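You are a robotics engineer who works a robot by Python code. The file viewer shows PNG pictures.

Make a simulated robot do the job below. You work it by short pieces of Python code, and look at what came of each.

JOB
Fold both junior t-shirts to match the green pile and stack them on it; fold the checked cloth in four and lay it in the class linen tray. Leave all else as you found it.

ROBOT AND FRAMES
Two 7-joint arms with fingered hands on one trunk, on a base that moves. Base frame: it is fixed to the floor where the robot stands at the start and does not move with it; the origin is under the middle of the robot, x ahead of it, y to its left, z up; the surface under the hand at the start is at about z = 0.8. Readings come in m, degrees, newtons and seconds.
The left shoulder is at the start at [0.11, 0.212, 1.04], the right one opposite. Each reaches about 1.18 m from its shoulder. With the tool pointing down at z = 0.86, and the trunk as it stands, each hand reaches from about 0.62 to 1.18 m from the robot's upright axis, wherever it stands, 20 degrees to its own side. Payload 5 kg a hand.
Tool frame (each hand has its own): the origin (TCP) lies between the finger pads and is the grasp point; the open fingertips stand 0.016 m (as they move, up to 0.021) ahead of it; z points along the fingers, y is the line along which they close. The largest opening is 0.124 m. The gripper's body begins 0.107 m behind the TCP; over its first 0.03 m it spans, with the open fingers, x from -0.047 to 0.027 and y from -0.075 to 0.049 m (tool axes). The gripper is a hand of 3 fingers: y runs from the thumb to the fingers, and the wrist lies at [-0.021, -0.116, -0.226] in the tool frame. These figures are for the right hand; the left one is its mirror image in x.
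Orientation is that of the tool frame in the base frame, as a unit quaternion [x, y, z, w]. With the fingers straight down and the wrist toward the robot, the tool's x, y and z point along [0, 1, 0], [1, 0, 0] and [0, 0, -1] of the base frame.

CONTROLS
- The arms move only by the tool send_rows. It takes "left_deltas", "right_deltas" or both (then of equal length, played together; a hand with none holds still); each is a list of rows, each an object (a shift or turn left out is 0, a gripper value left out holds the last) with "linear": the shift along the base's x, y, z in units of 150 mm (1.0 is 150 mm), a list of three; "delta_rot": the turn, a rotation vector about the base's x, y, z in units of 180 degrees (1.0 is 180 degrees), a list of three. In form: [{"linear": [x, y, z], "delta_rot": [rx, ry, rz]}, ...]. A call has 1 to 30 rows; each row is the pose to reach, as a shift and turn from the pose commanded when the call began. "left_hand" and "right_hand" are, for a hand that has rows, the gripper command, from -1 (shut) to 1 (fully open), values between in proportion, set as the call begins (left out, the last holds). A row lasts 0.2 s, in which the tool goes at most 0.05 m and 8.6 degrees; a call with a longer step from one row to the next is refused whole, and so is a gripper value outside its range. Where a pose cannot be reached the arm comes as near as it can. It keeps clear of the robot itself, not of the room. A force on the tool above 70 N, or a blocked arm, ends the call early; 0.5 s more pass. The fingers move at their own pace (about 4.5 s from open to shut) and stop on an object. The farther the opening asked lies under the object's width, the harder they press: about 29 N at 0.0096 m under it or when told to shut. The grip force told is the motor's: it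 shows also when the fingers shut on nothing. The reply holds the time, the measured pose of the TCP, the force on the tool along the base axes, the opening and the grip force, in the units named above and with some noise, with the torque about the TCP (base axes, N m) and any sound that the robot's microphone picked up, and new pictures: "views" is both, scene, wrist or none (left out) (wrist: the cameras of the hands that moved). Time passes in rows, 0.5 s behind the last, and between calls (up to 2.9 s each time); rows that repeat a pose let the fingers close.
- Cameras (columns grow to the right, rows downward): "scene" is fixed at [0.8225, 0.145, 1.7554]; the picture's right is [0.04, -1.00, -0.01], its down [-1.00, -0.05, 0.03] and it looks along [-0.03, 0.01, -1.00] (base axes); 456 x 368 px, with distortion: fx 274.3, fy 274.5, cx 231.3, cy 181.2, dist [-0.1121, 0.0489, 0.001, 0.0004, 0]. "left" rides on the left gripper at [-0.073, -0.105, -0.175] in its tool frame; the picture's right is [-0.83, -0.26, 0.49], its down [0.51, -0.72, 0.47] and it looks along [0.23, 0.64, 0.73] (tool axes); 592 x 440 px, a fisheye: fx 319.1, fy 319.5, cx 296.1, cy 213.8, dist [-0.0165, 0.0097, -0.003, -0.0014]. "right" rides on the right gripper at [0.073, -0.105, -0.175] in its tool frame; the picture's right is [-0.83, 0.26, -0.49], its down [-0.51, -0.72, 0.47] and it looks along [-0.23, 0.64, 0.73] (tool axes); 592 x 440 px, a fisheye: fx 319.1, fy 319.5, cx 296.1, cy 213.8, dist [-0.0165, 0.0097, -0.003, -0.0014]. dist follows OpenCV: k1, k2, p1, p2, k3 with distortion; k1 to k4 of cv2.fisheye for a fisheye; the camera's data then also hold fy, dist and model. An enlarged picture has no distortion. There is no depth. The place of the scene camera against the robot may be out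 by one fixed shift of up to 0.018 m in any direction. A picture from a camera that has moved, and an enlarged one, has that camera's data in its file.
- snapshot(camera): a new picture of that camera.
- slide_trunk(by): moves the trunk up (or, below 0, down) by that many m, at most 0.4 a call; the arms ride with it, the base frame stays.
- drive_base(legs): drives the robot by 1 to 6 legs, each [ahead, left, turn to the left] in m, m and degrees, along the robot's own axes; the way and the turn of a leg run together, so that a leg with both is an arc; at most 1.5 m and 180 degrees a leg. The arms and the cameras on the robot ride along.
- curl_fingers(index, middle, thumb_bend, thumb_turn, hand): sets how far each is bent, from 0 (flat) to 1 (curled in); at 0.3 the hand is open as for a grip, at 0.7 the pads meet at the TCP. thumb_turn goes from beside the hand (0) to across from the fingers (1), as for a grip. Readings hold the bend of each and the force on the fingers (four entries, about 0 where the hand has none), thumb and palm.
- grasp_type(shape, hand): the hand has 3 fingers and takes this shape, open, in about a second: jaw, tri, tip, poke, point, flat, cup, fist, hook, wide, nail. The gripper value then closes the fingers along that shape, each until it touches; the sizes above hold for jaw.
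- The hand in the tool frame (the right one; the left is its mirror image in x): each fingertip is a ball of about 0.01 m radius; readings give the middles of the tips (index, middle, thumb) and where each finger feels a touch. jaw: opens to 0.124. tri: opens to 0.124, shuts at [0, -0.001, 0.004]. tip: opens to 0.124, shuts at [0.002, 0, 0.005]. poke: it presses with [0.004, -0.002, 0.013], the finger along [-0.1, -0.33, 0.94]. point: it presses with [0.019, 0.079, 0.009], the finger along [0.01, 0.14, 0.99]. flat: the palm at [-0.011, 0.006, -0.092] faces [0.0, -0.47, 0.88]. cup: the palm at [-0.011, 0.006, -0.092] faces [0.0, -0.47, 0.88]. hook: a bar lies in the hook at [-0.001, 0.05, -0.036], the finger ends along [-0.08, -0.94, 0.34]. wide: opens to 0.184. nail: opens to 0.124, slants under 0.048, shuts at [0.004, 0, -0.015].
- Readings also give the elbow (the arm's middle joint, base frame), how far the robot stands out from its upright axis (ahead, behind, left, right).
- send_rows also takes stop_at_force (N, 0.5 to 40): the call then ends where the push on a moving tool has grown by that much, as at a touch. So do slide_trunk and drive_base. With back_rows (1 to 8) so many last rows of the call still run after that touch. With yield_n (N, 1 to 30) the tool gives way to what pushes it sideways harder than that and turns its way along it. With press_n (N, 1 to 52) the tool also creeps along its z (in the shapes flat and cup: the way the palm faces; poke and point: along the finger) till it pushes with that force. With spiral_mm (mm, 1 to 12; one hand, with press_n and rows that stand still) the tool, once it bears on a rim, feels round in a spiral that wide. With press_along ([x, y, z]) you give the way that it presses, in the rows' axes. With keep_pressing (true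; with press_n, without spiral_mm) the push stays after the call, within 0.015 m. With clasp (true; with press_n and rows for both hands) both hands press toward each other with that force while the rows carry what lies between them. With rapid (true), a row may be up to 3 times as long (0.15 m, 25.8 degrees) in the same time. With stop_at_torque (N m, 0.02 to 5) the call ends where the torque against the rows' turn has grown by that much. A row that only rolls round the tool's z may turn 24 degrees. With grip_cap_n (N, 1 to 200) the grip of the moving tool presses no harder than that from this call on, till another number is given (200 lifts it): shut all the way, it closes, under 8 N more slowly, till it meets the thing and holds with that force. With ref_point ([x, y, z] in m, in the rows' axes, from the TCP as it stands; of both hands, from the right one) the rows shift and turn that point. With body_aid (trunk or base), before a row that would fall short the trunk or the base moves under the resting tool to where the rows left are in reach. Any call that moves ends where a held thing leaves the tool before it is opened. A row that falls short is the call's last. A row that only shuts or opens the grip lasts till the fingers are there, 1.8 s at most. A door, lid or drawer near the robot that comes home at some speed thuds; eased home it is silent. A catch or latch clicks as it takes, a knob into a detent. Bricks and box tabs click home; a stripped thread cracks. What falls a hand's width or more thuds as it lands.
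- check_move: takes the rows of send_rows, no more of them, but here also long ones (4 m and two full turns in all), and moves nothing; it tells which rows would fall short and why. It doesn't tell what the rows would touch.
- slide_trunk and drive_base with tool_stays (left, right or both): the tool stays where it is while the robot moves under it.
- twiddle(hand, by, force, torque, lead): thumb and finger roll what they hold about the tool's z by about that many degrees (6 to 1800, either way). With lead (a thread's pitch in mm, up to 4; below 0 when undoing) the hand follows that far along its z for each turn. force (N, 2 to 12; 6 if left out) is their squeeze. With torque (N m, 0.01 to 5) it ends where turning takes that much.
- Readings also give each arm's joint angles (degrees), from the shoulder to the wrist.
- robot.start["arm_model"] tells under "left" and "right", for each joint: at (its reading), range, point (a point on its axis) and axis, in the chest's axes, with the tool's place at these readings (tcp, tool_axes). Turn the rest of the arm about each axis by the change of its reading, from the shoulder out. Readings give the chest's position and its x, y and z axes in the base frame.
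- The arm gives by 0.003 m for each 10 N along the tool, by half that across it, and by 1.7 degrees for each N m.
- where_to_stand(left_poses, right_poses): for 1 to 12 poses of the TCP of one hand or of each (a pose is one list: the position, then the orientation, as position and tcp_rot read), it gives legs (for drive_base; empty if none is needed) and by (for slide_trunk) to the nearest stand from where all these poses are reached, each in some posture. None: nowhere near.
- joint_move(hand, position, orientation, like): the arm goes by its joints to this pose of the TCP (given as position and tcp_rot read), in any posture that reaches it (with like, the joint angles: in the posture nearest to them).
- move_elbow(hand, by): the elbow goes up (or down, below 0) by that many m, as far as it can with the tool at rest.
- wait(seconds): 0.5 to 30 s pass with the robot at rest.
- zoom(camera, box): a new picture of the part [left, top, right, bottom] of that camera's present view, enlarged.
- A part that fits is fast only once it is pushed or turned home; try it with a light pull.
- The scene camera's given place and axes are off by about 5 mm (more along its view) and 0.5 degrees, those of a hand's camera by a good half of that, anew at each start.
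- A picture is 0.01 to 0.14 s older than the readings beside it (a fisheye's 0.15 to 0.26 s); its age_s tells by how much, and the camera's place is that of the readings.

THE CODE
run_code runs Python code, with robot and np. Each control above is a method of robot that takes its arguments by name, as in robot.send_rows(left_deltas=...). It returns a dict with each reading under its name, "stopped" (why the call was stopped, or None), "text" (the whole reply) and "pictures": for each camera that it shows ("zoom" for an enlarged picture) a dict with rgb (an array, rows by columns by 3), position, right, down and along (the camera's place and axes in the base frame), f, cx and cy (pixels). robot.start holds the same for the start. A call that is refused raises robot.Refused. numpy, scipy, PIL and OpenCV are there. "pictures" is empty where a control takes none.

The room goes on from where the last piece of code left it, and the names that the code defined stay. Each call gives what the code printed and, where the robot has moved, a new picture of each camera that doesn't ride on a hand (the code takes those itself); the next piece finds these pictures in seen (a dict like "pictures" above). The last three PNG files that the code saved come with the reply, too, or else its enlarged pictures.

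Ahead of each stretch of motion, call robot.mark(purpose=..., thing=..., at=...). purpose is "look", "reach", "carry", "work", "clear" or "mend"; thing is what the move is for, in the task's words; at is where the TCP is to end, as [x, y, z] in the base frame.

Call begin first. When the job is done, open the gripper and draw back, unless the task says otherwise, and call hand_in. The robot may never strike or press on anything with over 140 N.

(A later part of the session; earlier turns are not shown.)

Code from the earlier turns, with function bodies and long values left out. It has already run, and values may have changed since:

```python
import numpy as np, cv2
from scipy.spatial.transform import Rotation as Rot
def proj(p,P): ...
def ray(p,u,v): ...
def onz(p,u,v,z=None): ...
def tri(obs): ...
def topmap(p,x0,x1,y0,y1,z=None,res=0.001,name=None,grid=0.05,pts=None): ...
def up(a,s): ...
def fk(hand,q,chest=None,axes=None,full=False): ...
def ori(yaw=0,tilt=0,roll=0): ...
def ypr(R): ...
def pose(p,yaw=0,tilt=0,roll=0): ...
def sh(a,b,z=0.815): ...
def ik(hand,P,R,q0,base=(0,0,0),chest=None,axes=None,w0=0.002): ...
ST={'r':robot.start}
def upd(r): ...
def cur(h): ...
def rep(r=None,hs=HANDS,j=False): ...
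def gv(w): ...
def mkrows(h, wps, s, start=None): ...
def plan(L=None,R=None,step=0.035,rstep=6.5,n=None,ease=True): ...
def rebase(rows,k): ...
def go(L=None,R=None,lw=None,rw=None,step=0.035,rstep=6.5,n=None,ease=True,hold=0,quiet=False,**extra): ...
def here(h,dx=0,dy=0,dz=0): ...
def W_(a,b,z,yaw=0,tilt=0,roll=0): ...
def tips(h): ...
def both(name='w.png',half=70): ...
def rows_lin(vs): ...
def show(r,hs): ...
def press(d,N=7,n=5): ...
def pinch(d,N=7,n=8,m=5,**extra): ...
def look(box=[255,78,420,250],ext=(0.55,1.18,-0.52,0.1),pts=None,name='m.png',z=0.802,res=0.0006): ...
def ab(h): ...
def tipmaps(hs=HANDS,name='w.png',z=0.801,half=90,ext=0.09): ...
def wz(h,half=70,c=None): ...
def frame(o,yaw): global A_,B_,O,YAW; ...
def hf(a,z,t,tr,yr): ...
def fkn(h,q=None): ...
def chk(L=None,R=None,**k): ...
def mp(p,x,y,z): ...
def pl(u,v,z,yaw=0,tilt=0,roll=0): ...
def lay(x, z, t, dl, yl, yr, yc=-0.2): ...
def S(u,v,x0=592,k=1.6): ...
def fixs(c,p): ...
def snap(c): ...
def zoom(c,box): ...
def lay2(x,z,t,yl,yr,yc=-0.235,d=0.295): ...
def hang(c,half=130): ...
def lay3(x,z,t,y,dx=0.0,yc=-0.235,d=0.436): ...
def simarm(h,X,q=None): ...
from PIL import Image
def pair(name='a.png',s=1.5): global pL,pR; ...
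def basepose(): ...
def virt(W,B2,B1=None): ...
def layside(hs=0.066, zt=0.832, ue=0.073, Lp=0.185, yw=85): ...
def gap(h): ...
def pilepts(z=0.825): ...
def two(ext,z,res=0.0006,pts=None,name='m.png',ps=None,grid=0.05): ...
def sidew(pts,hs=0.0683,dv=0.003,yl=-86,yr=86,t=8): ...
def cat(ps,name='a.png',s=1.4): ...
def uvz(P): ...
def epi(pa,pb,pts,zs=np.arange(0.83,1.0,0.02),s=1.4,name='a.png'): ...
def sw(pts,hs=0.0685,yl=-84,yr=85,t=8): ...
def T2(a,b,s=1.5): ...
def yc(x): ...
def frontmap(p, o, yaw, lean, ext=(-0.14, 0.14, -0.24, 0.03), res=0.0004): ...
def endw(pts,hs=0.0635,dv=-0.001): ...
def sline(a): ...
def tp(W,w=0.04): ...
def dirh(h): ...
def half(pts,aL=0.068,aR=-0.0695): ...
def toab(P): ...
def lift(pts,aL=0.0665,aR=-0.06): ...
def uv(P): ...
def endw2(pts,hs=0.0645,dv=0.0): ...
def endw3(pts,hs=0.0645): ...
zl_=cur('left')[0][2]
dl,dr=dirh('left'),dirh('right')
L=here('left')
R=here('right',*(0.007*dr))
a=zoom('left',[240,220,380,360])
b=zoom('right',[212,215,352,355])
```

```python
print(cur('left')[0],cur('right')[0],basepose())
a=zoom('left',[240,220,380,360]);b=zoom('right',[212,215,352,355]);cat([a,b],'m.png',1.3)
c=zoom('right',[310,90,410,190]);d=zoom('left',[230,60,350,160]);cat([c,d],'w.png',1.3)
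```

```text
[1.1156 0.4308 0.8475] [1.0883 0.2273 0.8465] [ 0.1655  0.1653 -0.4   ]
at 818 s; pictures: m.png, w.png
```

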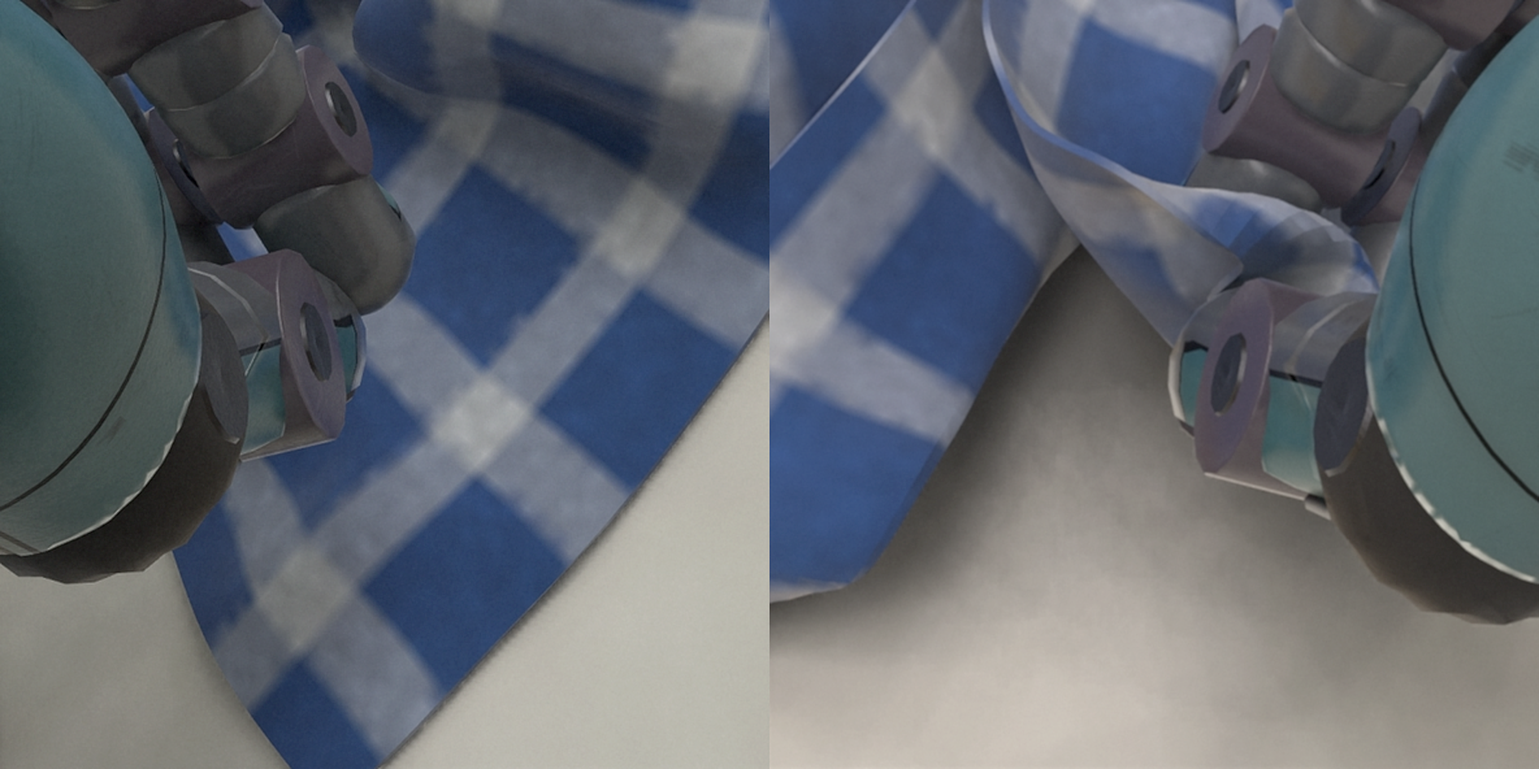

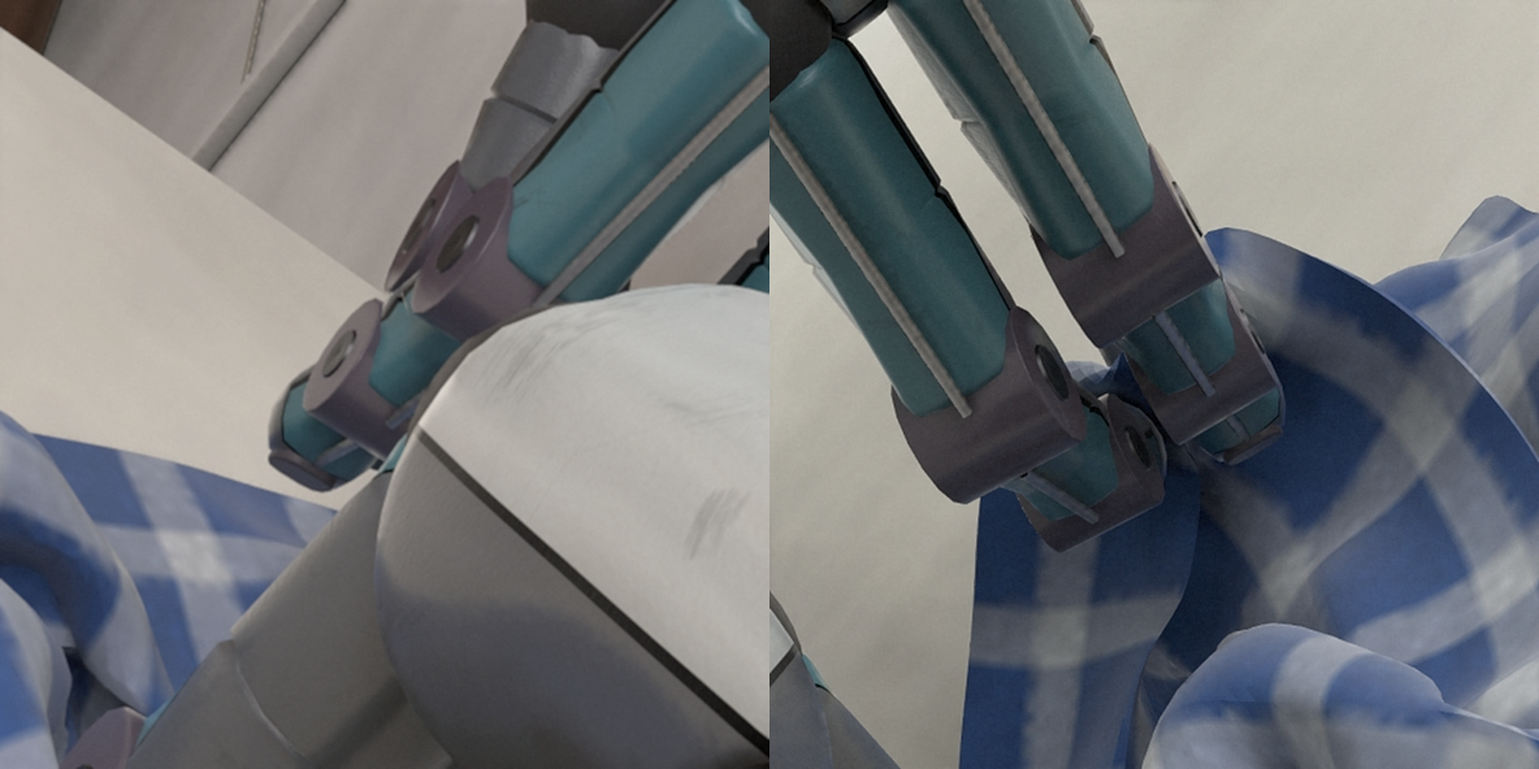

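```python
pair()
zl=zoom('left',[230,170,440,400])
topmap(zl,1.02,1.22,0.33,0.53,z=0.801,res=0.0003,name='w.png',grid=0.02,pts=list(tips('left')))
```

```text
at 818 s; pictures: a.png, w.png
```

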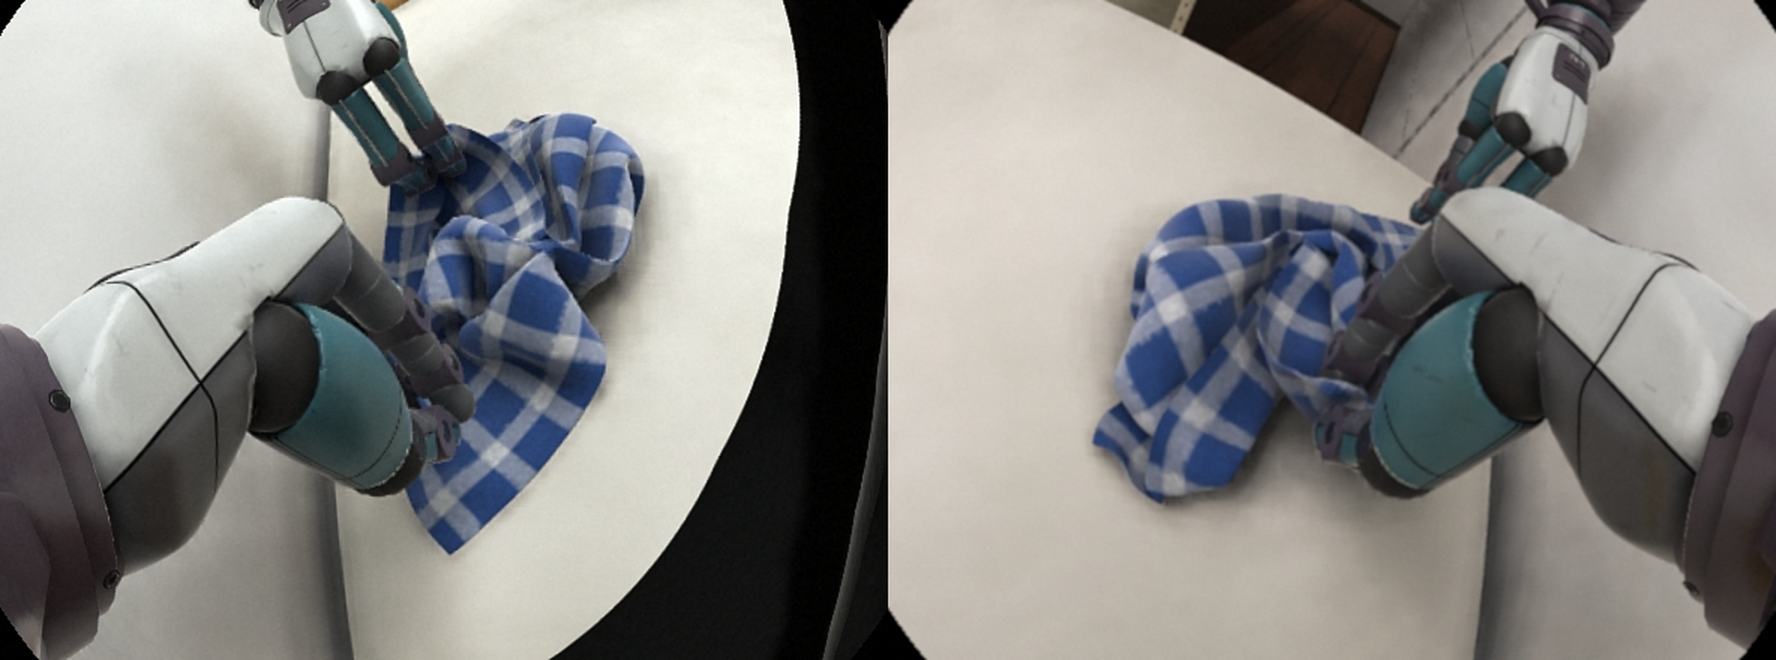

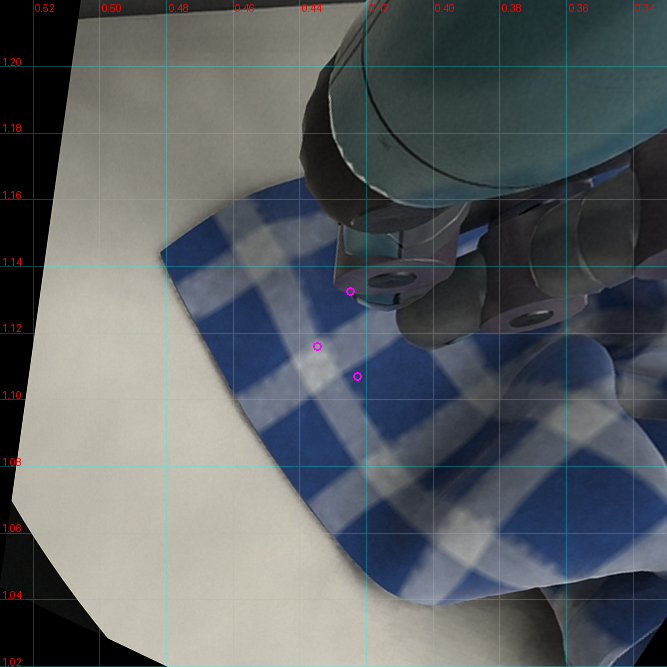

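```python
robot.mark(purpose='mend',thing='checked cloth (corner slipped from left pinch)',at=[1.139,0.428,0.812])
L=[[1.135,0.429,0.85,-82,0,0],[1.139,0.428,0.819,-82,-0.3,0]]
if chk(L,None):
    go([L[0]],None,lw=0.064,n=5,hold=4,quiet=True)
    go([L[1]],None,n=4,quiet=True)
    press({'left':[0,0,0]},7,5)
    print(tips('left'))
    tipmaps(['left'],z=0.801,half=110)
    pinch({'left':[0,0,0]},7,n=16,m=1,grip_cap_n=18)
    print(gap('left'),tips('left'))
    a=zoom('left',[240,220,380,360]);Image.fromarray(a['rgb']).resize((700,700)).save('m.png')
```

```text
left lowest elbow [0.706 0.567 0.981] last [0.706 0.567 0.981] q [117.  28. -55.  40.  96. -90. -72.] lowest wrist 1.045 err 0.000
2 rows: every row is in reach
t 822.6 stopped None base [0.1655, 0.1653, -0.4] chest [0.256, 0.1592, 1.0578]
  left [1.1391, 0.4278, 0.8123] ypr [-82.   -0.2   0.1] F [-0.1, 0.9, 6.5] w 0.0633 g 0.0 ff [0.0, 0.1, 0.0, 0.0, 0.0, 0.1]
  > stops so far: 1
[[1.13587848 0.38626358 0.80702295]
 [1.16006443 0.38876028 0.80807473]
 [1.13308937 0.47049211 0.80896591]]
t 829.0 stopped None base [0.1655, 0.1653, -0.4] chest [0.2559, 0.1592, 1.0578]
  left [1.1389, 0.4272, 0.8134] ypr [-82.1  -0.4   0.3] F [0.1, -0.9, 7.7] w 0.0 g 17.8 ff [0.0, 0.1, 0.0, 0.0, 0.1, 0.0]
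  > stops so far: 1
[0.0198 0.0188] [[1.13163861 0.42008026 0.80721603]
 [1.15546778 0.42439403 0.80813358]
 [1.13693121 0.44079342 0.80890525]]
at 829 s; pictures: scene, w.png, m.png
```

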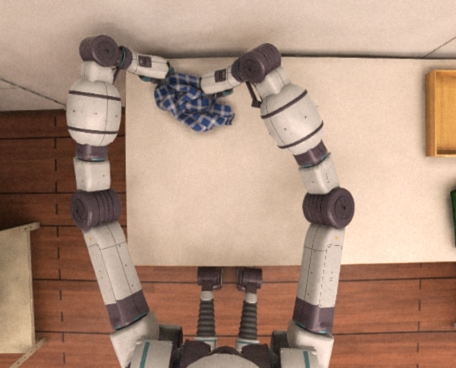

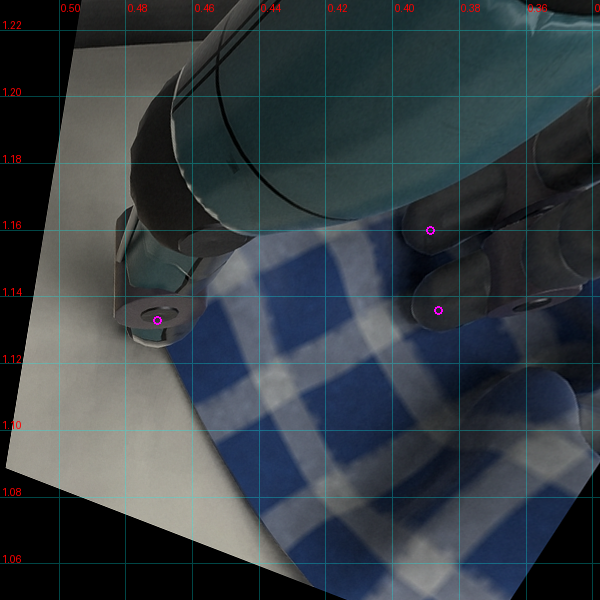

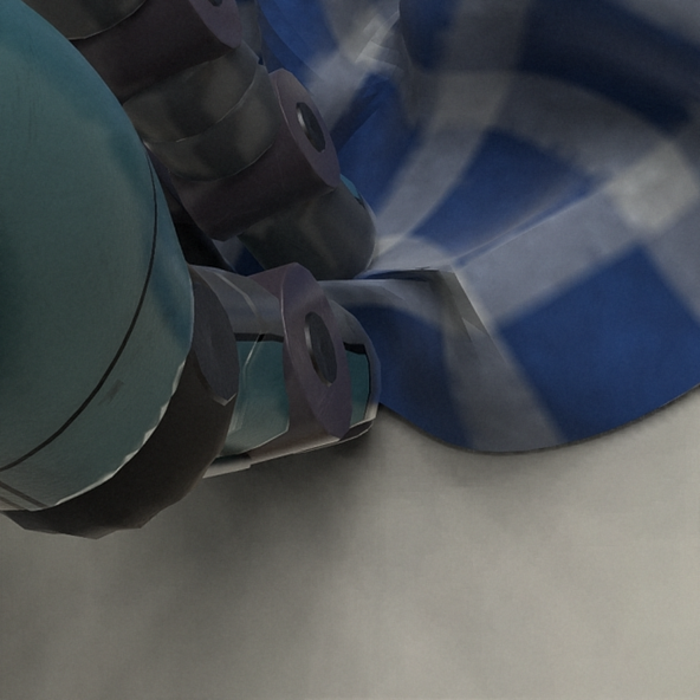

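```python
L=[[1.125,0.42,0.87,-81,0,0],[1.07,0.39,1.0,-78,0,0],[1.01,0.36,1.15,-75,0,0],[0.99,0.345,1.26,-75,0,0]]
R=[[1.09,0.215,0.88,88,1,0],[1.055,0.16,1.0,82,0,0],[1.01,0.11,1.15,77,0,0],[0.99,0.085,1.26,75,0,0]]
if chk(L,R):
    robot.mark(purpose='work',thing='checked cloth (lift and spread)',at=L[-1][:3])
    go(L,R,step=0.03,stop_at_force=None) if False else go(L,R,step=0.03)
    print(gap('left'),gap('right'))
    pair()
```

```text
left lowest elbow [0.704 0.569 0.979] last [0.688 0.575 1.173] q [ 142.   29.  -49.   58.  101. -107.  -32.] lowest wrist 1.050 err 0.000
right lowest elbow [ 0.74  -0.121  0.975] last [ 0.703 -0.205  1.187] q [ 144.   22.  -54.   59.  102. -101.  -26.] lowest wrist 1.073 err 0.000
17 rows: every row is in reach
t 833.4 stopped None base [0.1655, 0.1653, -0.4] chest [0.2561, 0.159, 1.0596]
  left [0.9897, 0.3441, 1.2567] ypr [-75.4   0.2  -0.1] F [0.5, -4.3, -0.2] w 0.0 g 18.4 ff [0.0, 0.0, 0.0, 0.1, 0.0, 0.0]
  right [0.9898, 0.0858, 1.2599] ypr [74.9  0.1  0.2] F [0.3, 4.4, -0.5] w 0.0085 g 17.8 ff [0.1, 0.0, 0.0, 0.0, 0.0, 0.0]
  > left joints allow a turn about the tool's z of: [30.0, -130.0]
  > right joints allow a turn about the tool's z of: [130.0, -30.0]
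  > stops so far: 1
[0.0202 0.0164] [0.017  0.0189]
at 835 s; pictures: scene, a.png
```

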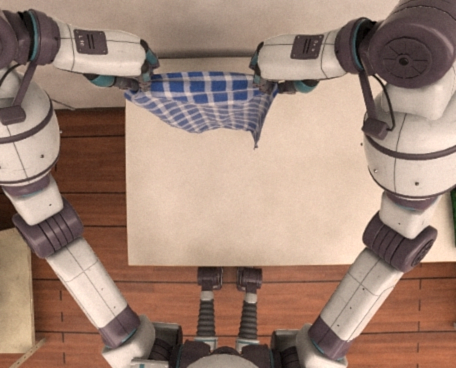

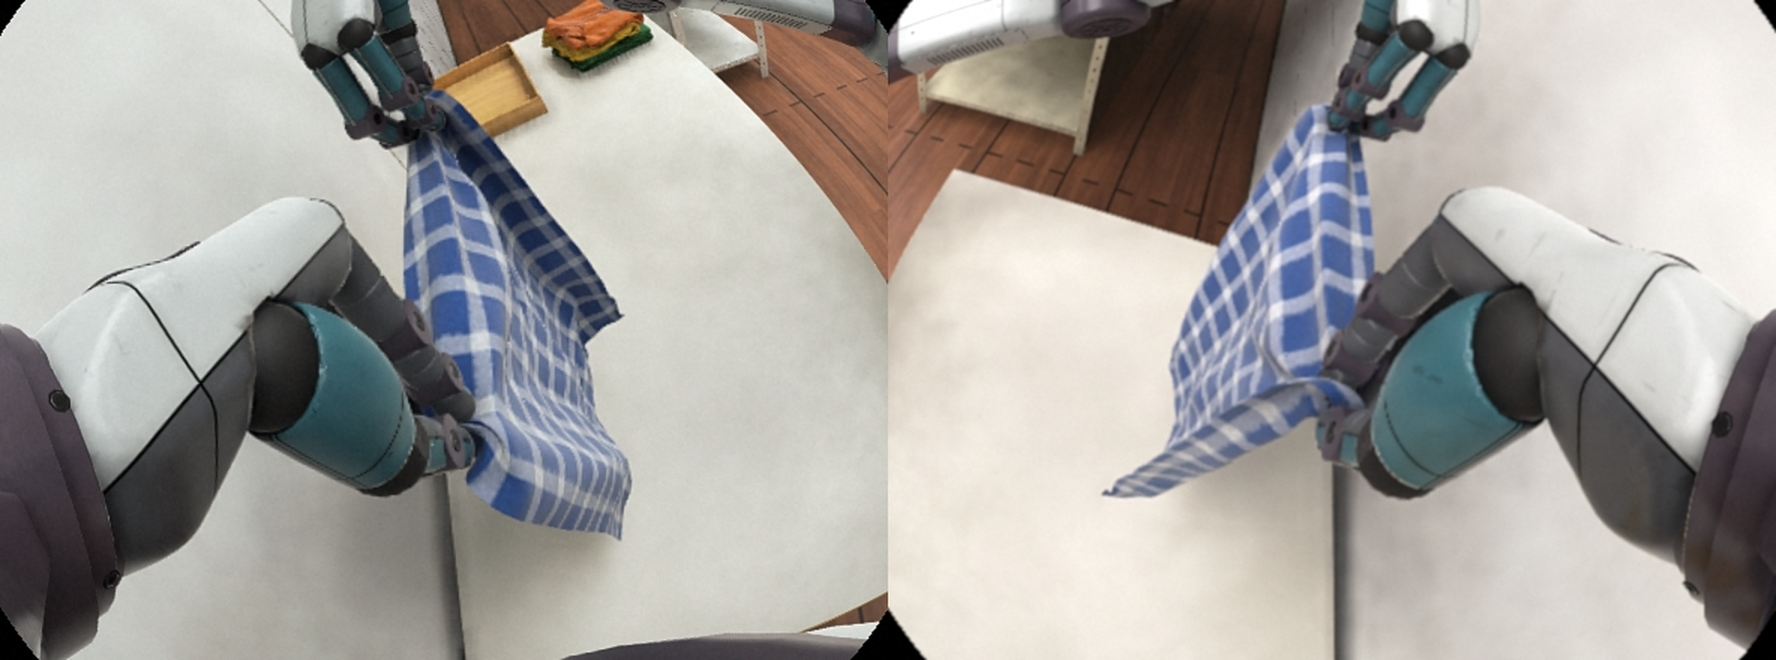

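```python
pair()
Zs=zoom('scene',[110,50,300,170])
zl=zoom('left',[250,30,450,380]);zr=zoom('right',[120,50,350,350])
cat([zl,zr],'w.png',1.9)
Image.fromarray(Zs['rgb']).resize((912,int(912*Zs['rgb'].shape[0]/Zs['rgb'].shape[1])),Image.LANCZOS).save('m.png')
print(T2((622,316),(1103,492)))
for px in [(1172,360),(1180,330),(1190,300)]: print(T2((621,540),px))
```

```text
(array([0.913, 0.096, 0.885]), np.float64(2.8))
(array([0.986, 0.359, 0.735]), np.float64(5.3))
(array([0.976, 0.367, 0.819]), np.float64(4.9))
(array([0.968, 0.374, 0.892]), np.float64(3.9))
at 836 s; pictures: a.png, m.png
```

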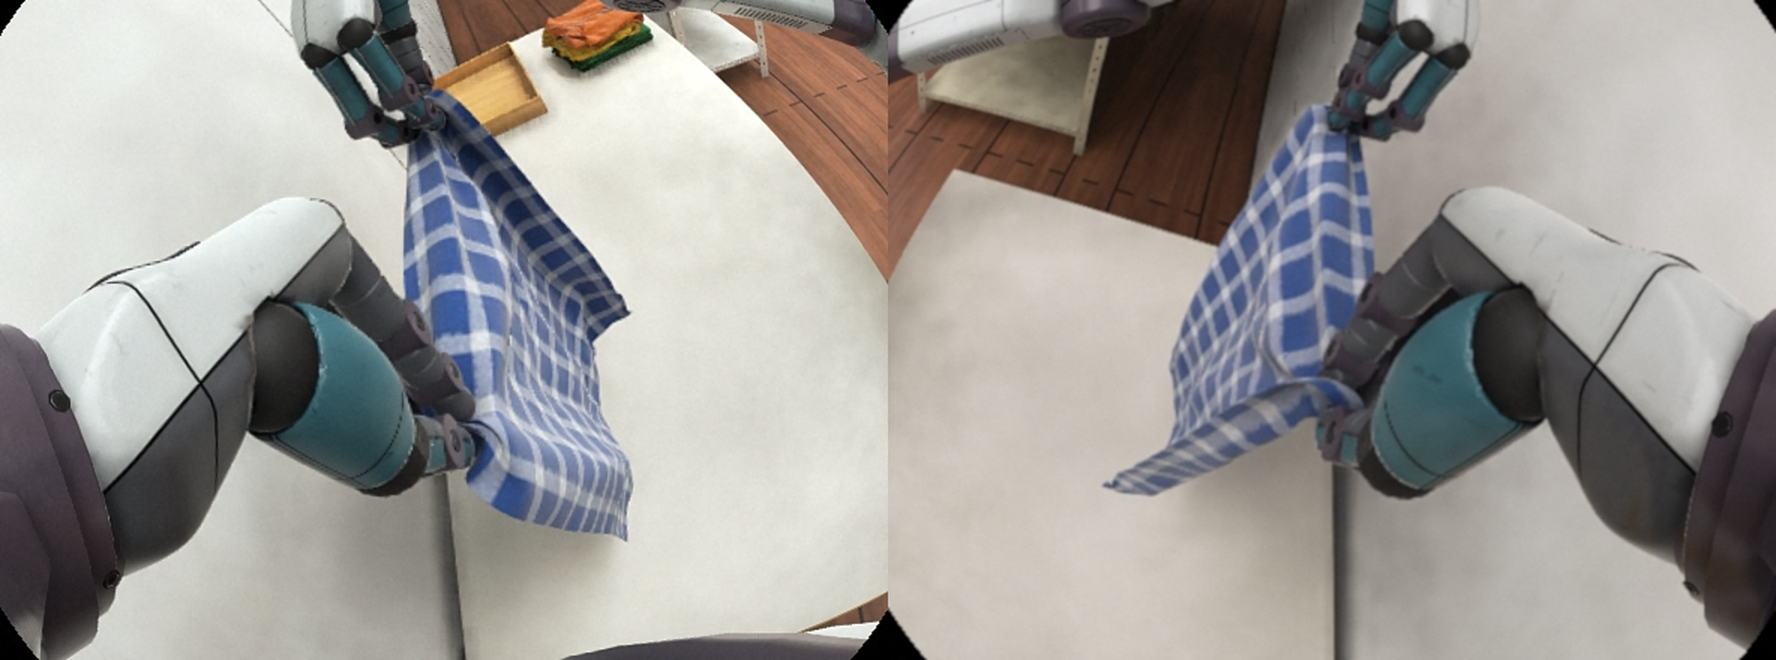

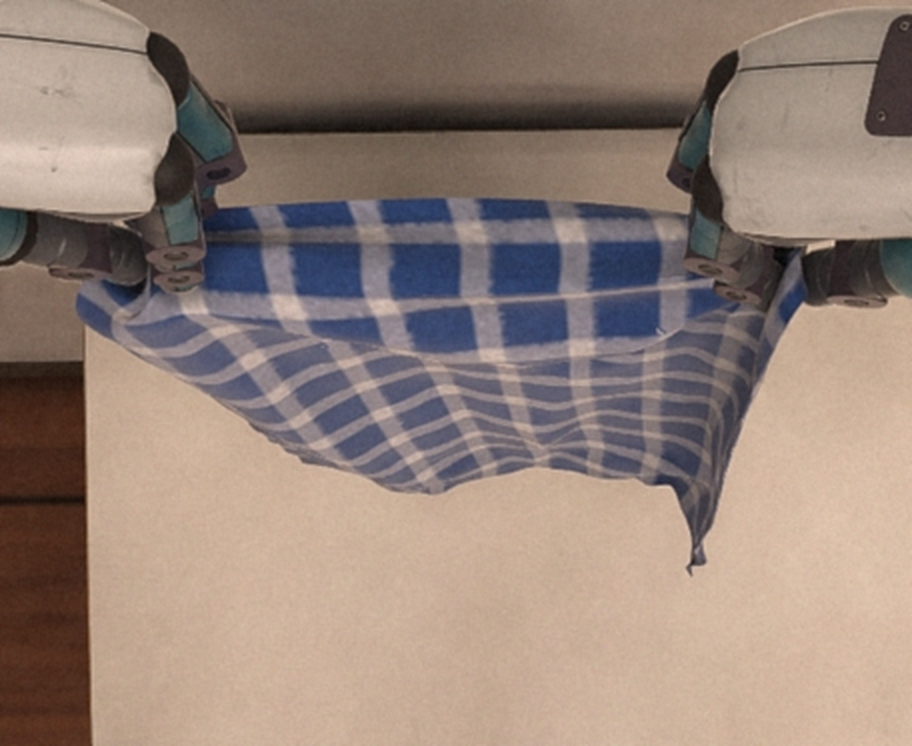

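```python
def cw(x,yc,z,yl=-78,yr=100,roll=0,d=0.252,tl=0): return [x,yc+d/2,z,yl,tl,roll],[x,yc-d/2,z,yr,tl,-roll]
def cws(pts):
    o=[cw(*p) for p in pts];return [a for a,b in o],[b for a,b in o]
for yr in (100,110,120):
    L,R=cws([(1.03,0.17,1.24,-77,88,6),(1.08,0.11,1.205,-78,yr,14)])
    print(yr,chk(L,R))
L,R=cws([(1.03,0.17,1.24,-77,88,6),(1.08,0.11,1.205,-78,110,14),(1.05,0.13,1.13,-78,110,12),(0.95,0.17,1.03,-78,110,5),(0.85,0.19,0.94,-78,110,0),(0.77,0.19,0.88,-78,110,0)])
print(chk(L,R))
```

```text
left lowest elbow [0.719 0.511 1.155] last [0.719 0.511 1.155] q [139.  21. -53.  57.  91. -93. -42.] lowest wrist 1.429 err 0.000
right lowest elbow [ 0.708 -0.201  1.177] last [ 0.708 -0.201  1.177] q [ 142.   21.  -53.   41.  101. -105.  -72.] lowest wrist 1.429 err 0.000
6 rows: every row is in reach
100 True
left lowest elbow [0.719 0.511 1.155] last [0.719 0.511 1.155] q [139.  21. -53.  57.  91. -93. -42.] lowest wrist 1.429 err 0.000
right lowest elbow [ 0.707 -0.198  1.184] last [ 0.712 -0.168  1.197] q [ 144.   17.  -53.   31.  102. -111.  -85.] lowest wrist 1.429 err 0.000
7 rows: every row is in reach
110 True
left lowest elbow [0.719 0.511 1.155] last [0.719 0.511 1.155] q [139.  21. -53.  57.  91. -93. -42.] lowest wrist 1.429 err 0.000
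right lowest elbow [ 0.707 -0.199  1.185] last [ 0.706 -0.1    1.243] q [ 151.    8.  -62.    8.  106. -115. -105.] lowest wrist 1.429 err 0.013
9 rows: every row is in reach
120 True
left lowest elbow [0.524 0.766 0.941] last [0.524 0.766 0.941] q [100.  59. -48. 123.  99. -77. -18.] lowest wrist 1.106 err 0.000
right lowest elbow [ 0.606 -0.373  0.922] last [ 0.606 -0.373  0.922] q [104.  45. -52. 114. 109. -89. -43.] lowest wrist 1.106 err 0.000
23 rows: every row is in reach
True
at 836 s; pictures: scene
```

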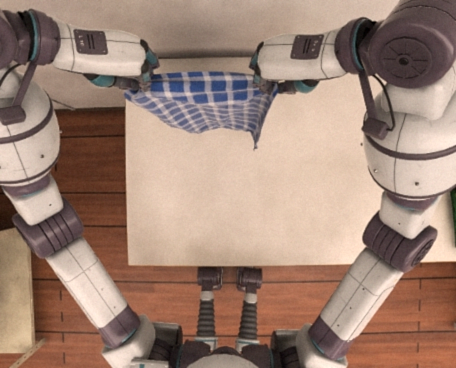

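```python
L,R=cws([(1.03,0.17,1.24,-77,88,6),(1.075,0.11,1.21,-78,110,14)])
robot.mark(purpose='work',thing='checked cloth (lay it out flat)',at=[0.80,0.316,0.90])
go(L,R,step=0.02,rstep=5)
upd(robot.wait(seconds=0.8))
print(gap('left'),gap('right'),ST['r']['left_contact_force'],ST['r']['right_contact_force'])
pair()
Zs=zoom('scene',[130,20,330,150])
Image.fromarray(Zs['rgb']).resize((912,int(912*Zs['rgb'].shape[0]/Zs['rgb'].shape[1])),Image.LANCZOS).save('m.png')
```

```text
t 838.9 stopped None base [0.1655, 0.1653, -0.4] chest [0.2562, 0.1592, 1.0591]
  left [1.0757, 0.238, 1.2095] ypr [-77.5  -0.1  14.1] F [0.2, 0.1, -0.4] w 0.0 g 17.8 ff [0.1, 0.1, 0.1, 0.0, 0.0, 0.0]
  right [1.0749, -0.0168, 1.21] ypr [109.7  -0.2 -14. ] F [-0.1, 0.3, -0.3] w 0.0081 g 17.8 ff [0.0, 0.1, 0.0, 0.0, 0.0, 0.0]
  > left joints allow a turn about the tool's z of: [40.0, -190.0]
  > right joints allow a turn about the tool's z of: [230.0, -10.0]
  > stops so far: 1
[0.0202 0.0158] [0.017  0.0151] [0.2, 0.0, -0.2] [0.1, 0.2, -0.2]
at 841 s; pictures: scene, a.png, m.png
```

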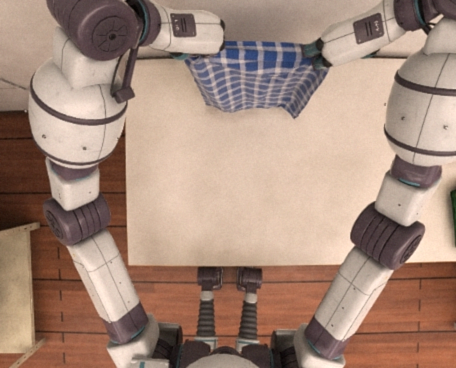

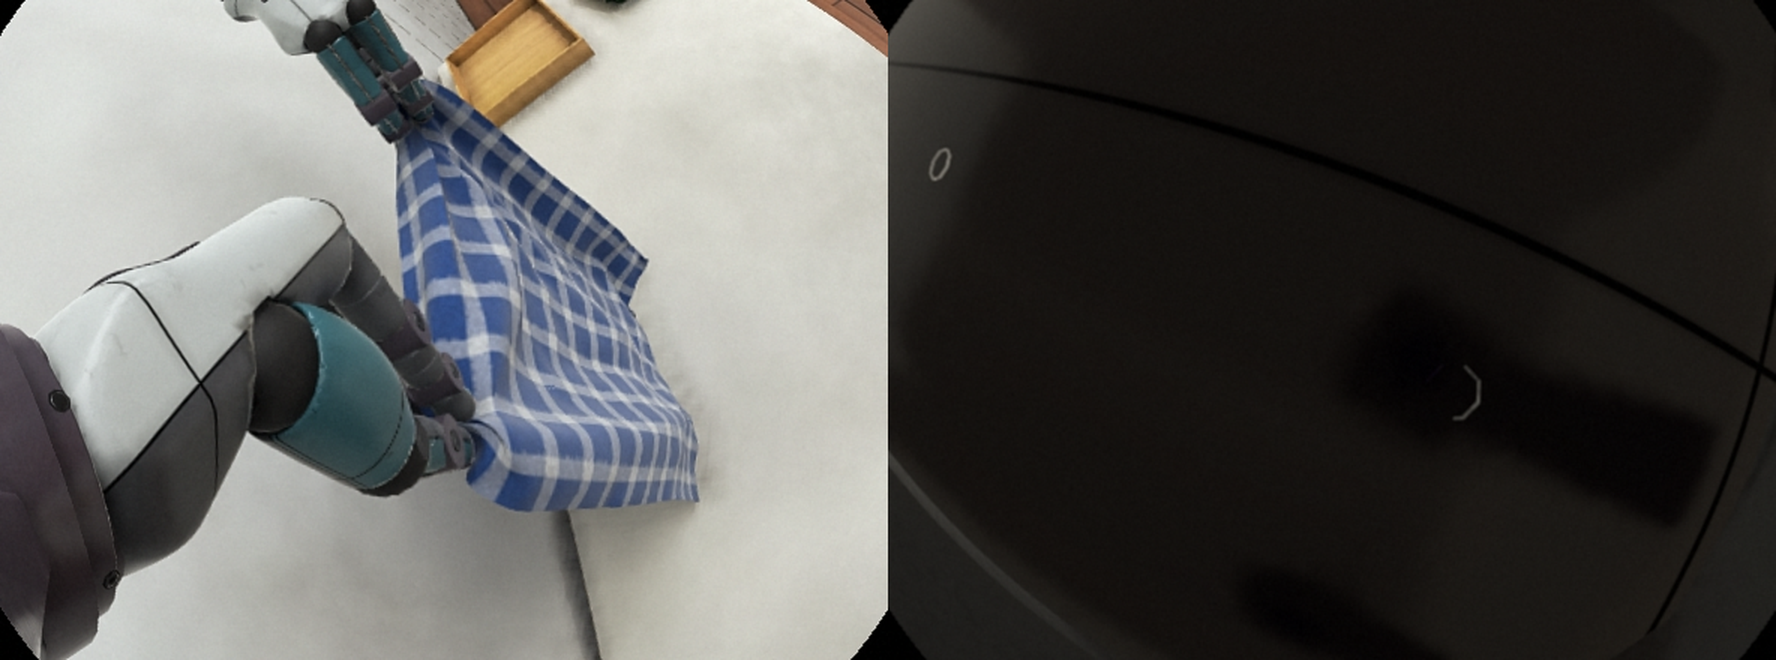

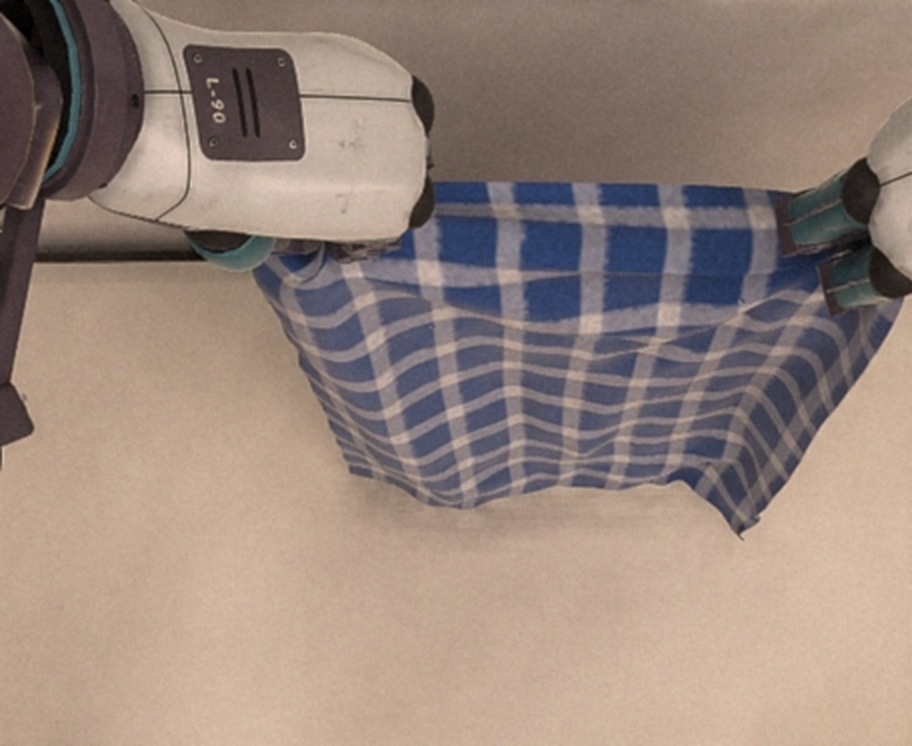

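```python
L,R=cws([(1.045,0.12,1.17,-78,108,13),(0.97,0.15,1.10,-78,106,8),(0.89,0.175,1.02,-78,104,3),(0.82,0.185,0.95,-78,100,0),(0.77,0.187,0.905,-78,95,0)])
if chk(L,R):
    go(L,R,step=0.025)
    pair()
    Z=look(box=[140,55,330,260],ext=(0.66,1.2,-0.12,0.48),name='m.png',res=0.0007)
```

```text
left lowest elbow [0.534 0.762 0.951] last [0.534 0.762 0.951] q [103.  58. -48. 123. 101. -79. -17.] lowest wrist 1.130 err 0.000
right lowest elbow [ 0.592 -0.392  0.938] last [ 0.592 -0.392  0.938] q [106.  48. -51. 118. 105. -84. -28.] lowest wrist 1.131 err 0.000
16 rows: every row is in reach
t 845.7 stopped None base [0.1655, 0.1653, -0.4] chest [0.2564, 0.1591, 1.0587]
  left [0.7699, 0.3128, 0.9048] ypr [-78.1   0.1   0.1] F [0.4, -0.4, -0.1] w 0.0 g 18.0 ff [0.0, 0.0, 0.0, 0.0, 0.0, 0.0]
  right [0.7696, 0.0612, 0.9052] ypr [95.4 -0.  -0.1] F [0.0, 0.6, -0.2] w 0.0081 g 18.0 ff [0.0, 0.0, 0.0, 0.0, 0.0, 0.0]
  > left joints allow a turn about the tool's z of: [170.0, -170.0]
  > right joints allow a turn about the tool's z of: [190.0, -150.0]
  > stops so far: 1
at 846 s; pictures: scene, a.png, m.png
```

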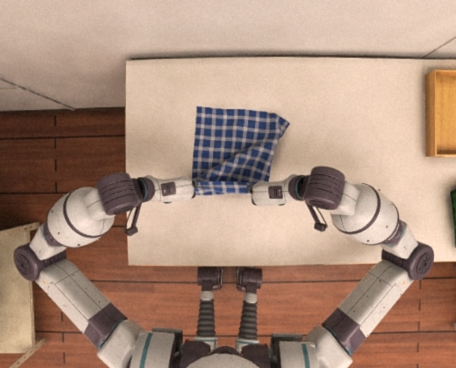

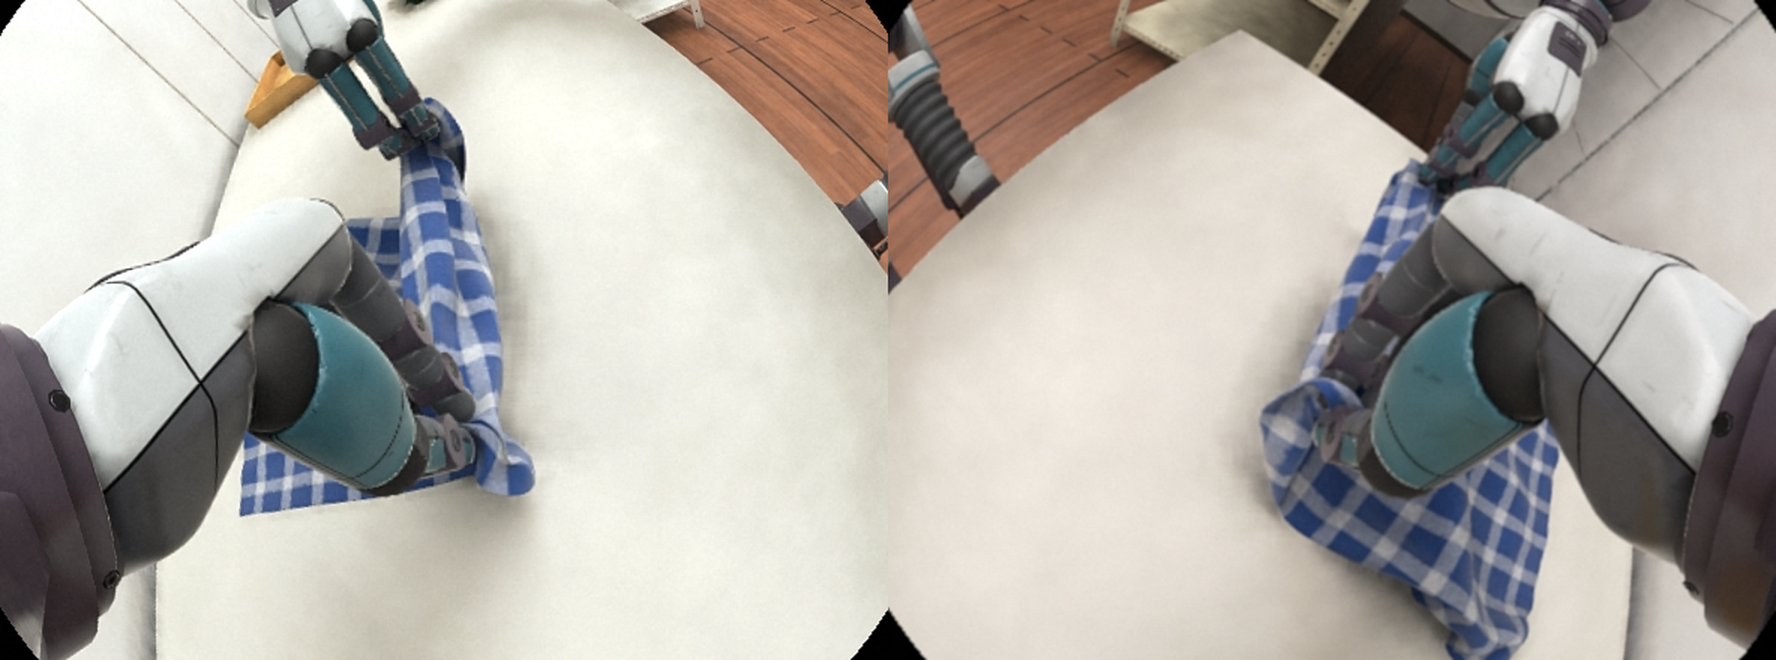

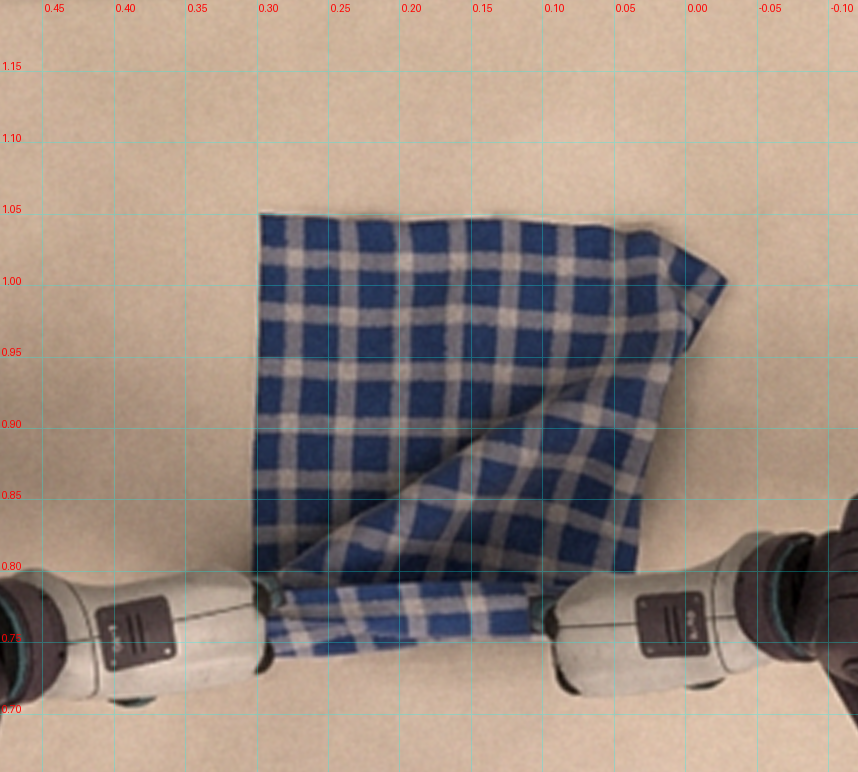

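```python
Zs=zoom('scene',[235,95,305,185])
topmap(Zs,0.78,1.08,-0.06,0.16,z=0.803,res=0.0003,name='m.png',grid=0.02)
zr=zoom('right',[230,250,470,440]);Image.fromarray(zr['rgb']).resize((1000,int(1000*zr['rgb'].shape[0]/zr['rgb'].shape[1])),Image.LANCZOS).save('w.png')
```

```text
at 846 s; pictures: m.png, w.png
```

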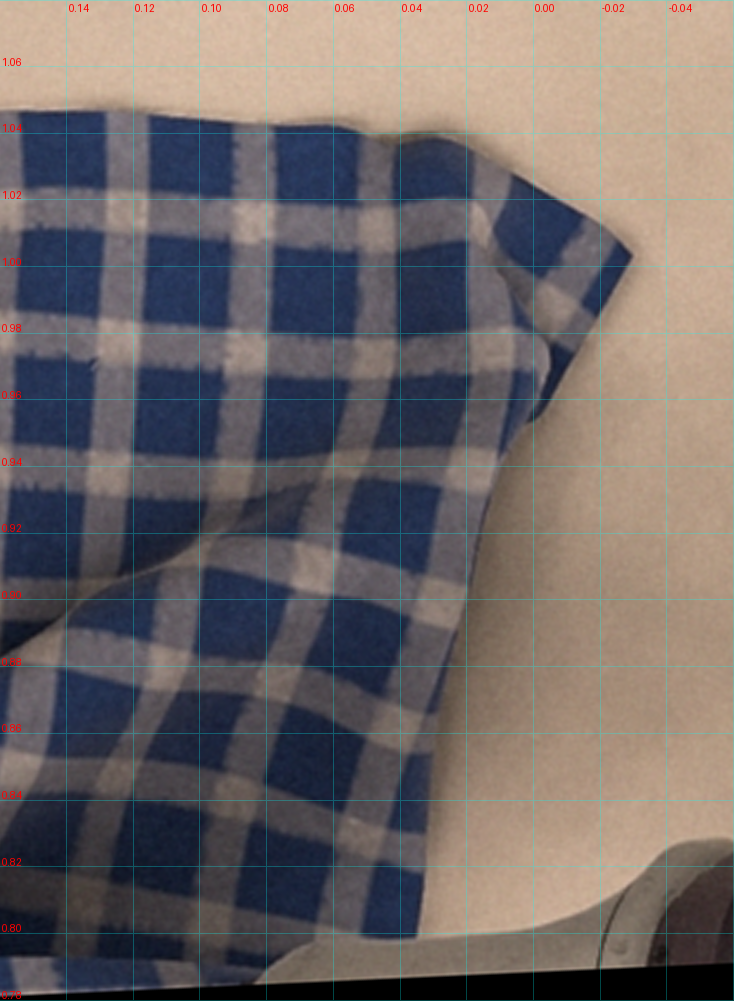

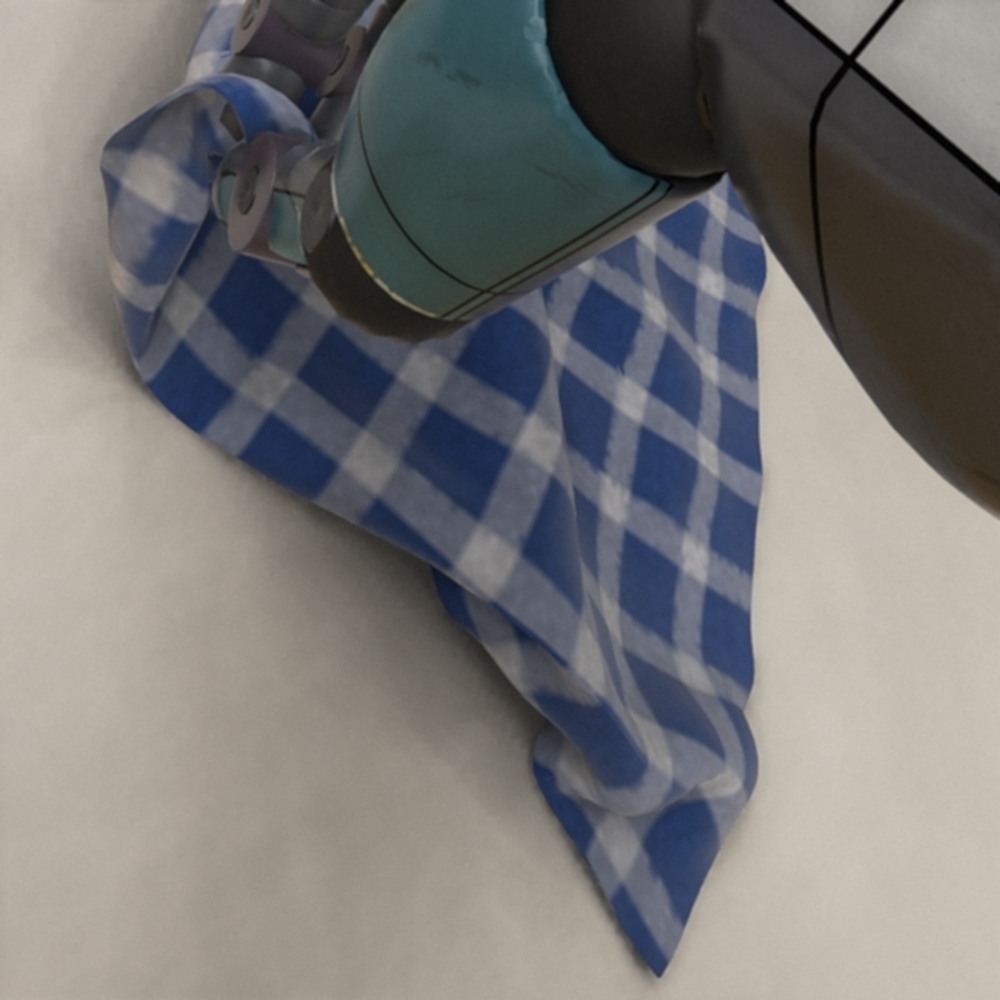

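```python
for yr in (125,140):
    L,R=cws([(0.82,0.16,0.97,-78,105,3,0.251),(0.89,0.12,1.04,-78,yr-8,10,0.25),(0.94,0.105,1.10,-78,yr,16,0.248)])
    print(yr,chk(L,R))
```

```text
left lowest elbow [0.544 0.755 0.952] last [0.68  0.624 1.051] q [126.  36. -51.  97.  90. -88. -22.] lowest wrist 1.141 err 0.000
right lowest elbow [ 0.597 -0.39   0.947] last [ 0.675 -0.312  1.045] q [ 124.   36.  -46.   78.  115. -109.  -74.] lowest wrist 1.142 err 0.000
10 rows: every row is in reach
125 True
left lowest elbow [0.545 0.755 0.952] last [0.68  0.624 1.051] q [126.  36. -51.  97.  90. -88. -22.] lowest wrist 1.142 err 0.000
right lowest elbow [ 0.597 -0.391  0.947] last [ 0.684 -0.296  1.066] q [ 128.   34.  -51.   72.  121. -115.  -88.] lowest wrist 1.143 err 0.000
11 rows: every row is in reach
140 True
at 846 s; pictures: scene
```

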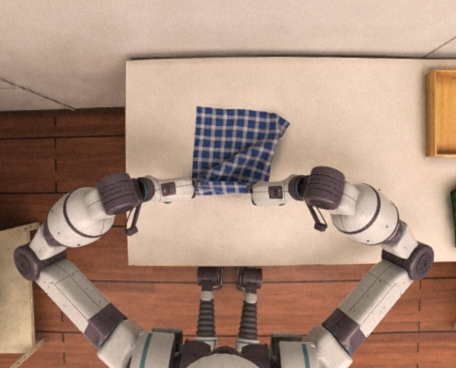

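```python
def lean(yaw,ang): return list(ypr(Rot.from_euler('y',-ang,degrees=True)*ori(yaw,0,0)))
def cl(pts):
    L=[];R=[]
    for x,yc,z,yl,yr,le,d in pts:
        L.append([x,yc+d/2,z]+lean(yl,le));R.append([x,yc-d/2,z]+lean(yr,le))
    return L,R
L,R=cl([(0.82,0.16,0.97,-78,105,8,0.251),(0.89,0.12,1.04,-78,120,18,0.25),(0.945,0.105,1.105,-78,132,26,0.248)])
print(np.round(R,2))
if chk(L,R):
    robot.mark(purpose='mend',thing='checked cloth (edge rolled under)',at=R[-1][:3])
    go(L,R,step=0.025)
    pair()
    Z=look(box=[140,55,330,260],ext=(0.66,1.2,-0.12,0.48),name='m.png',res=0.0007)
```

```text
[[ 8.2000e-01  3.0000e-02  9.7000e-01  1.0514e+02 -2.0800e+00 -7.7300e+00]
 [ 8.9000e-01 -1.0000e-02  1.0400e+00  1.2126e+02 -9.2300e+00 -1.5520e+01]
 [ 9.4000e-01 -2.0000e-02  1.1000e+00  1.3505e+02 -1.8070e+01 -1.9010e+01]]
left lowest elbow [0.542 0.757 0.952] last [0.666 0.646 1.032] q [123.  39. -48. 103.  85. -80. -24.] lowest wrist 1.141 err 0.000
right lowest elbow [ 0.595 -0.392  0.947] last [ 0.672 -0.315  1.066] q [ 128.   36.  -49.   85.  105. -109.  -81.] lowest wrist 1.143 err 0.000
10 rows: every row is in reach
t 849.1 stopped None base [0.1655, 0.1653, -0.4] chest [0.2559, 0.1593, 1.06]
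  left [0.9446, 0.2291, 1.1056] ypr [-76.6   5.3  25.4] F [0.8, -0.1, -0.4] w 0.0 g 18.1 ff [0.0, 0.0, 0.0, 0.0, 0.0, 0.1]
  right [0.9455, -0.0189, 1.105] ypr [135.2 -18.  -19.3] F [0.3, 0.2, -0.4] w 0.008 g 17.5 ff [0.1, 0.0, 0.0, 0.1, 0.1, 0.1]
  > left joints allow a turn about the tool's z of: [160.0, -180.0]
  > right joints allow a turn about the tool's z of: [240.0, -90.0]
  > stops so far: 1
at 850 s; pictures: scene, a.png, m.png
```

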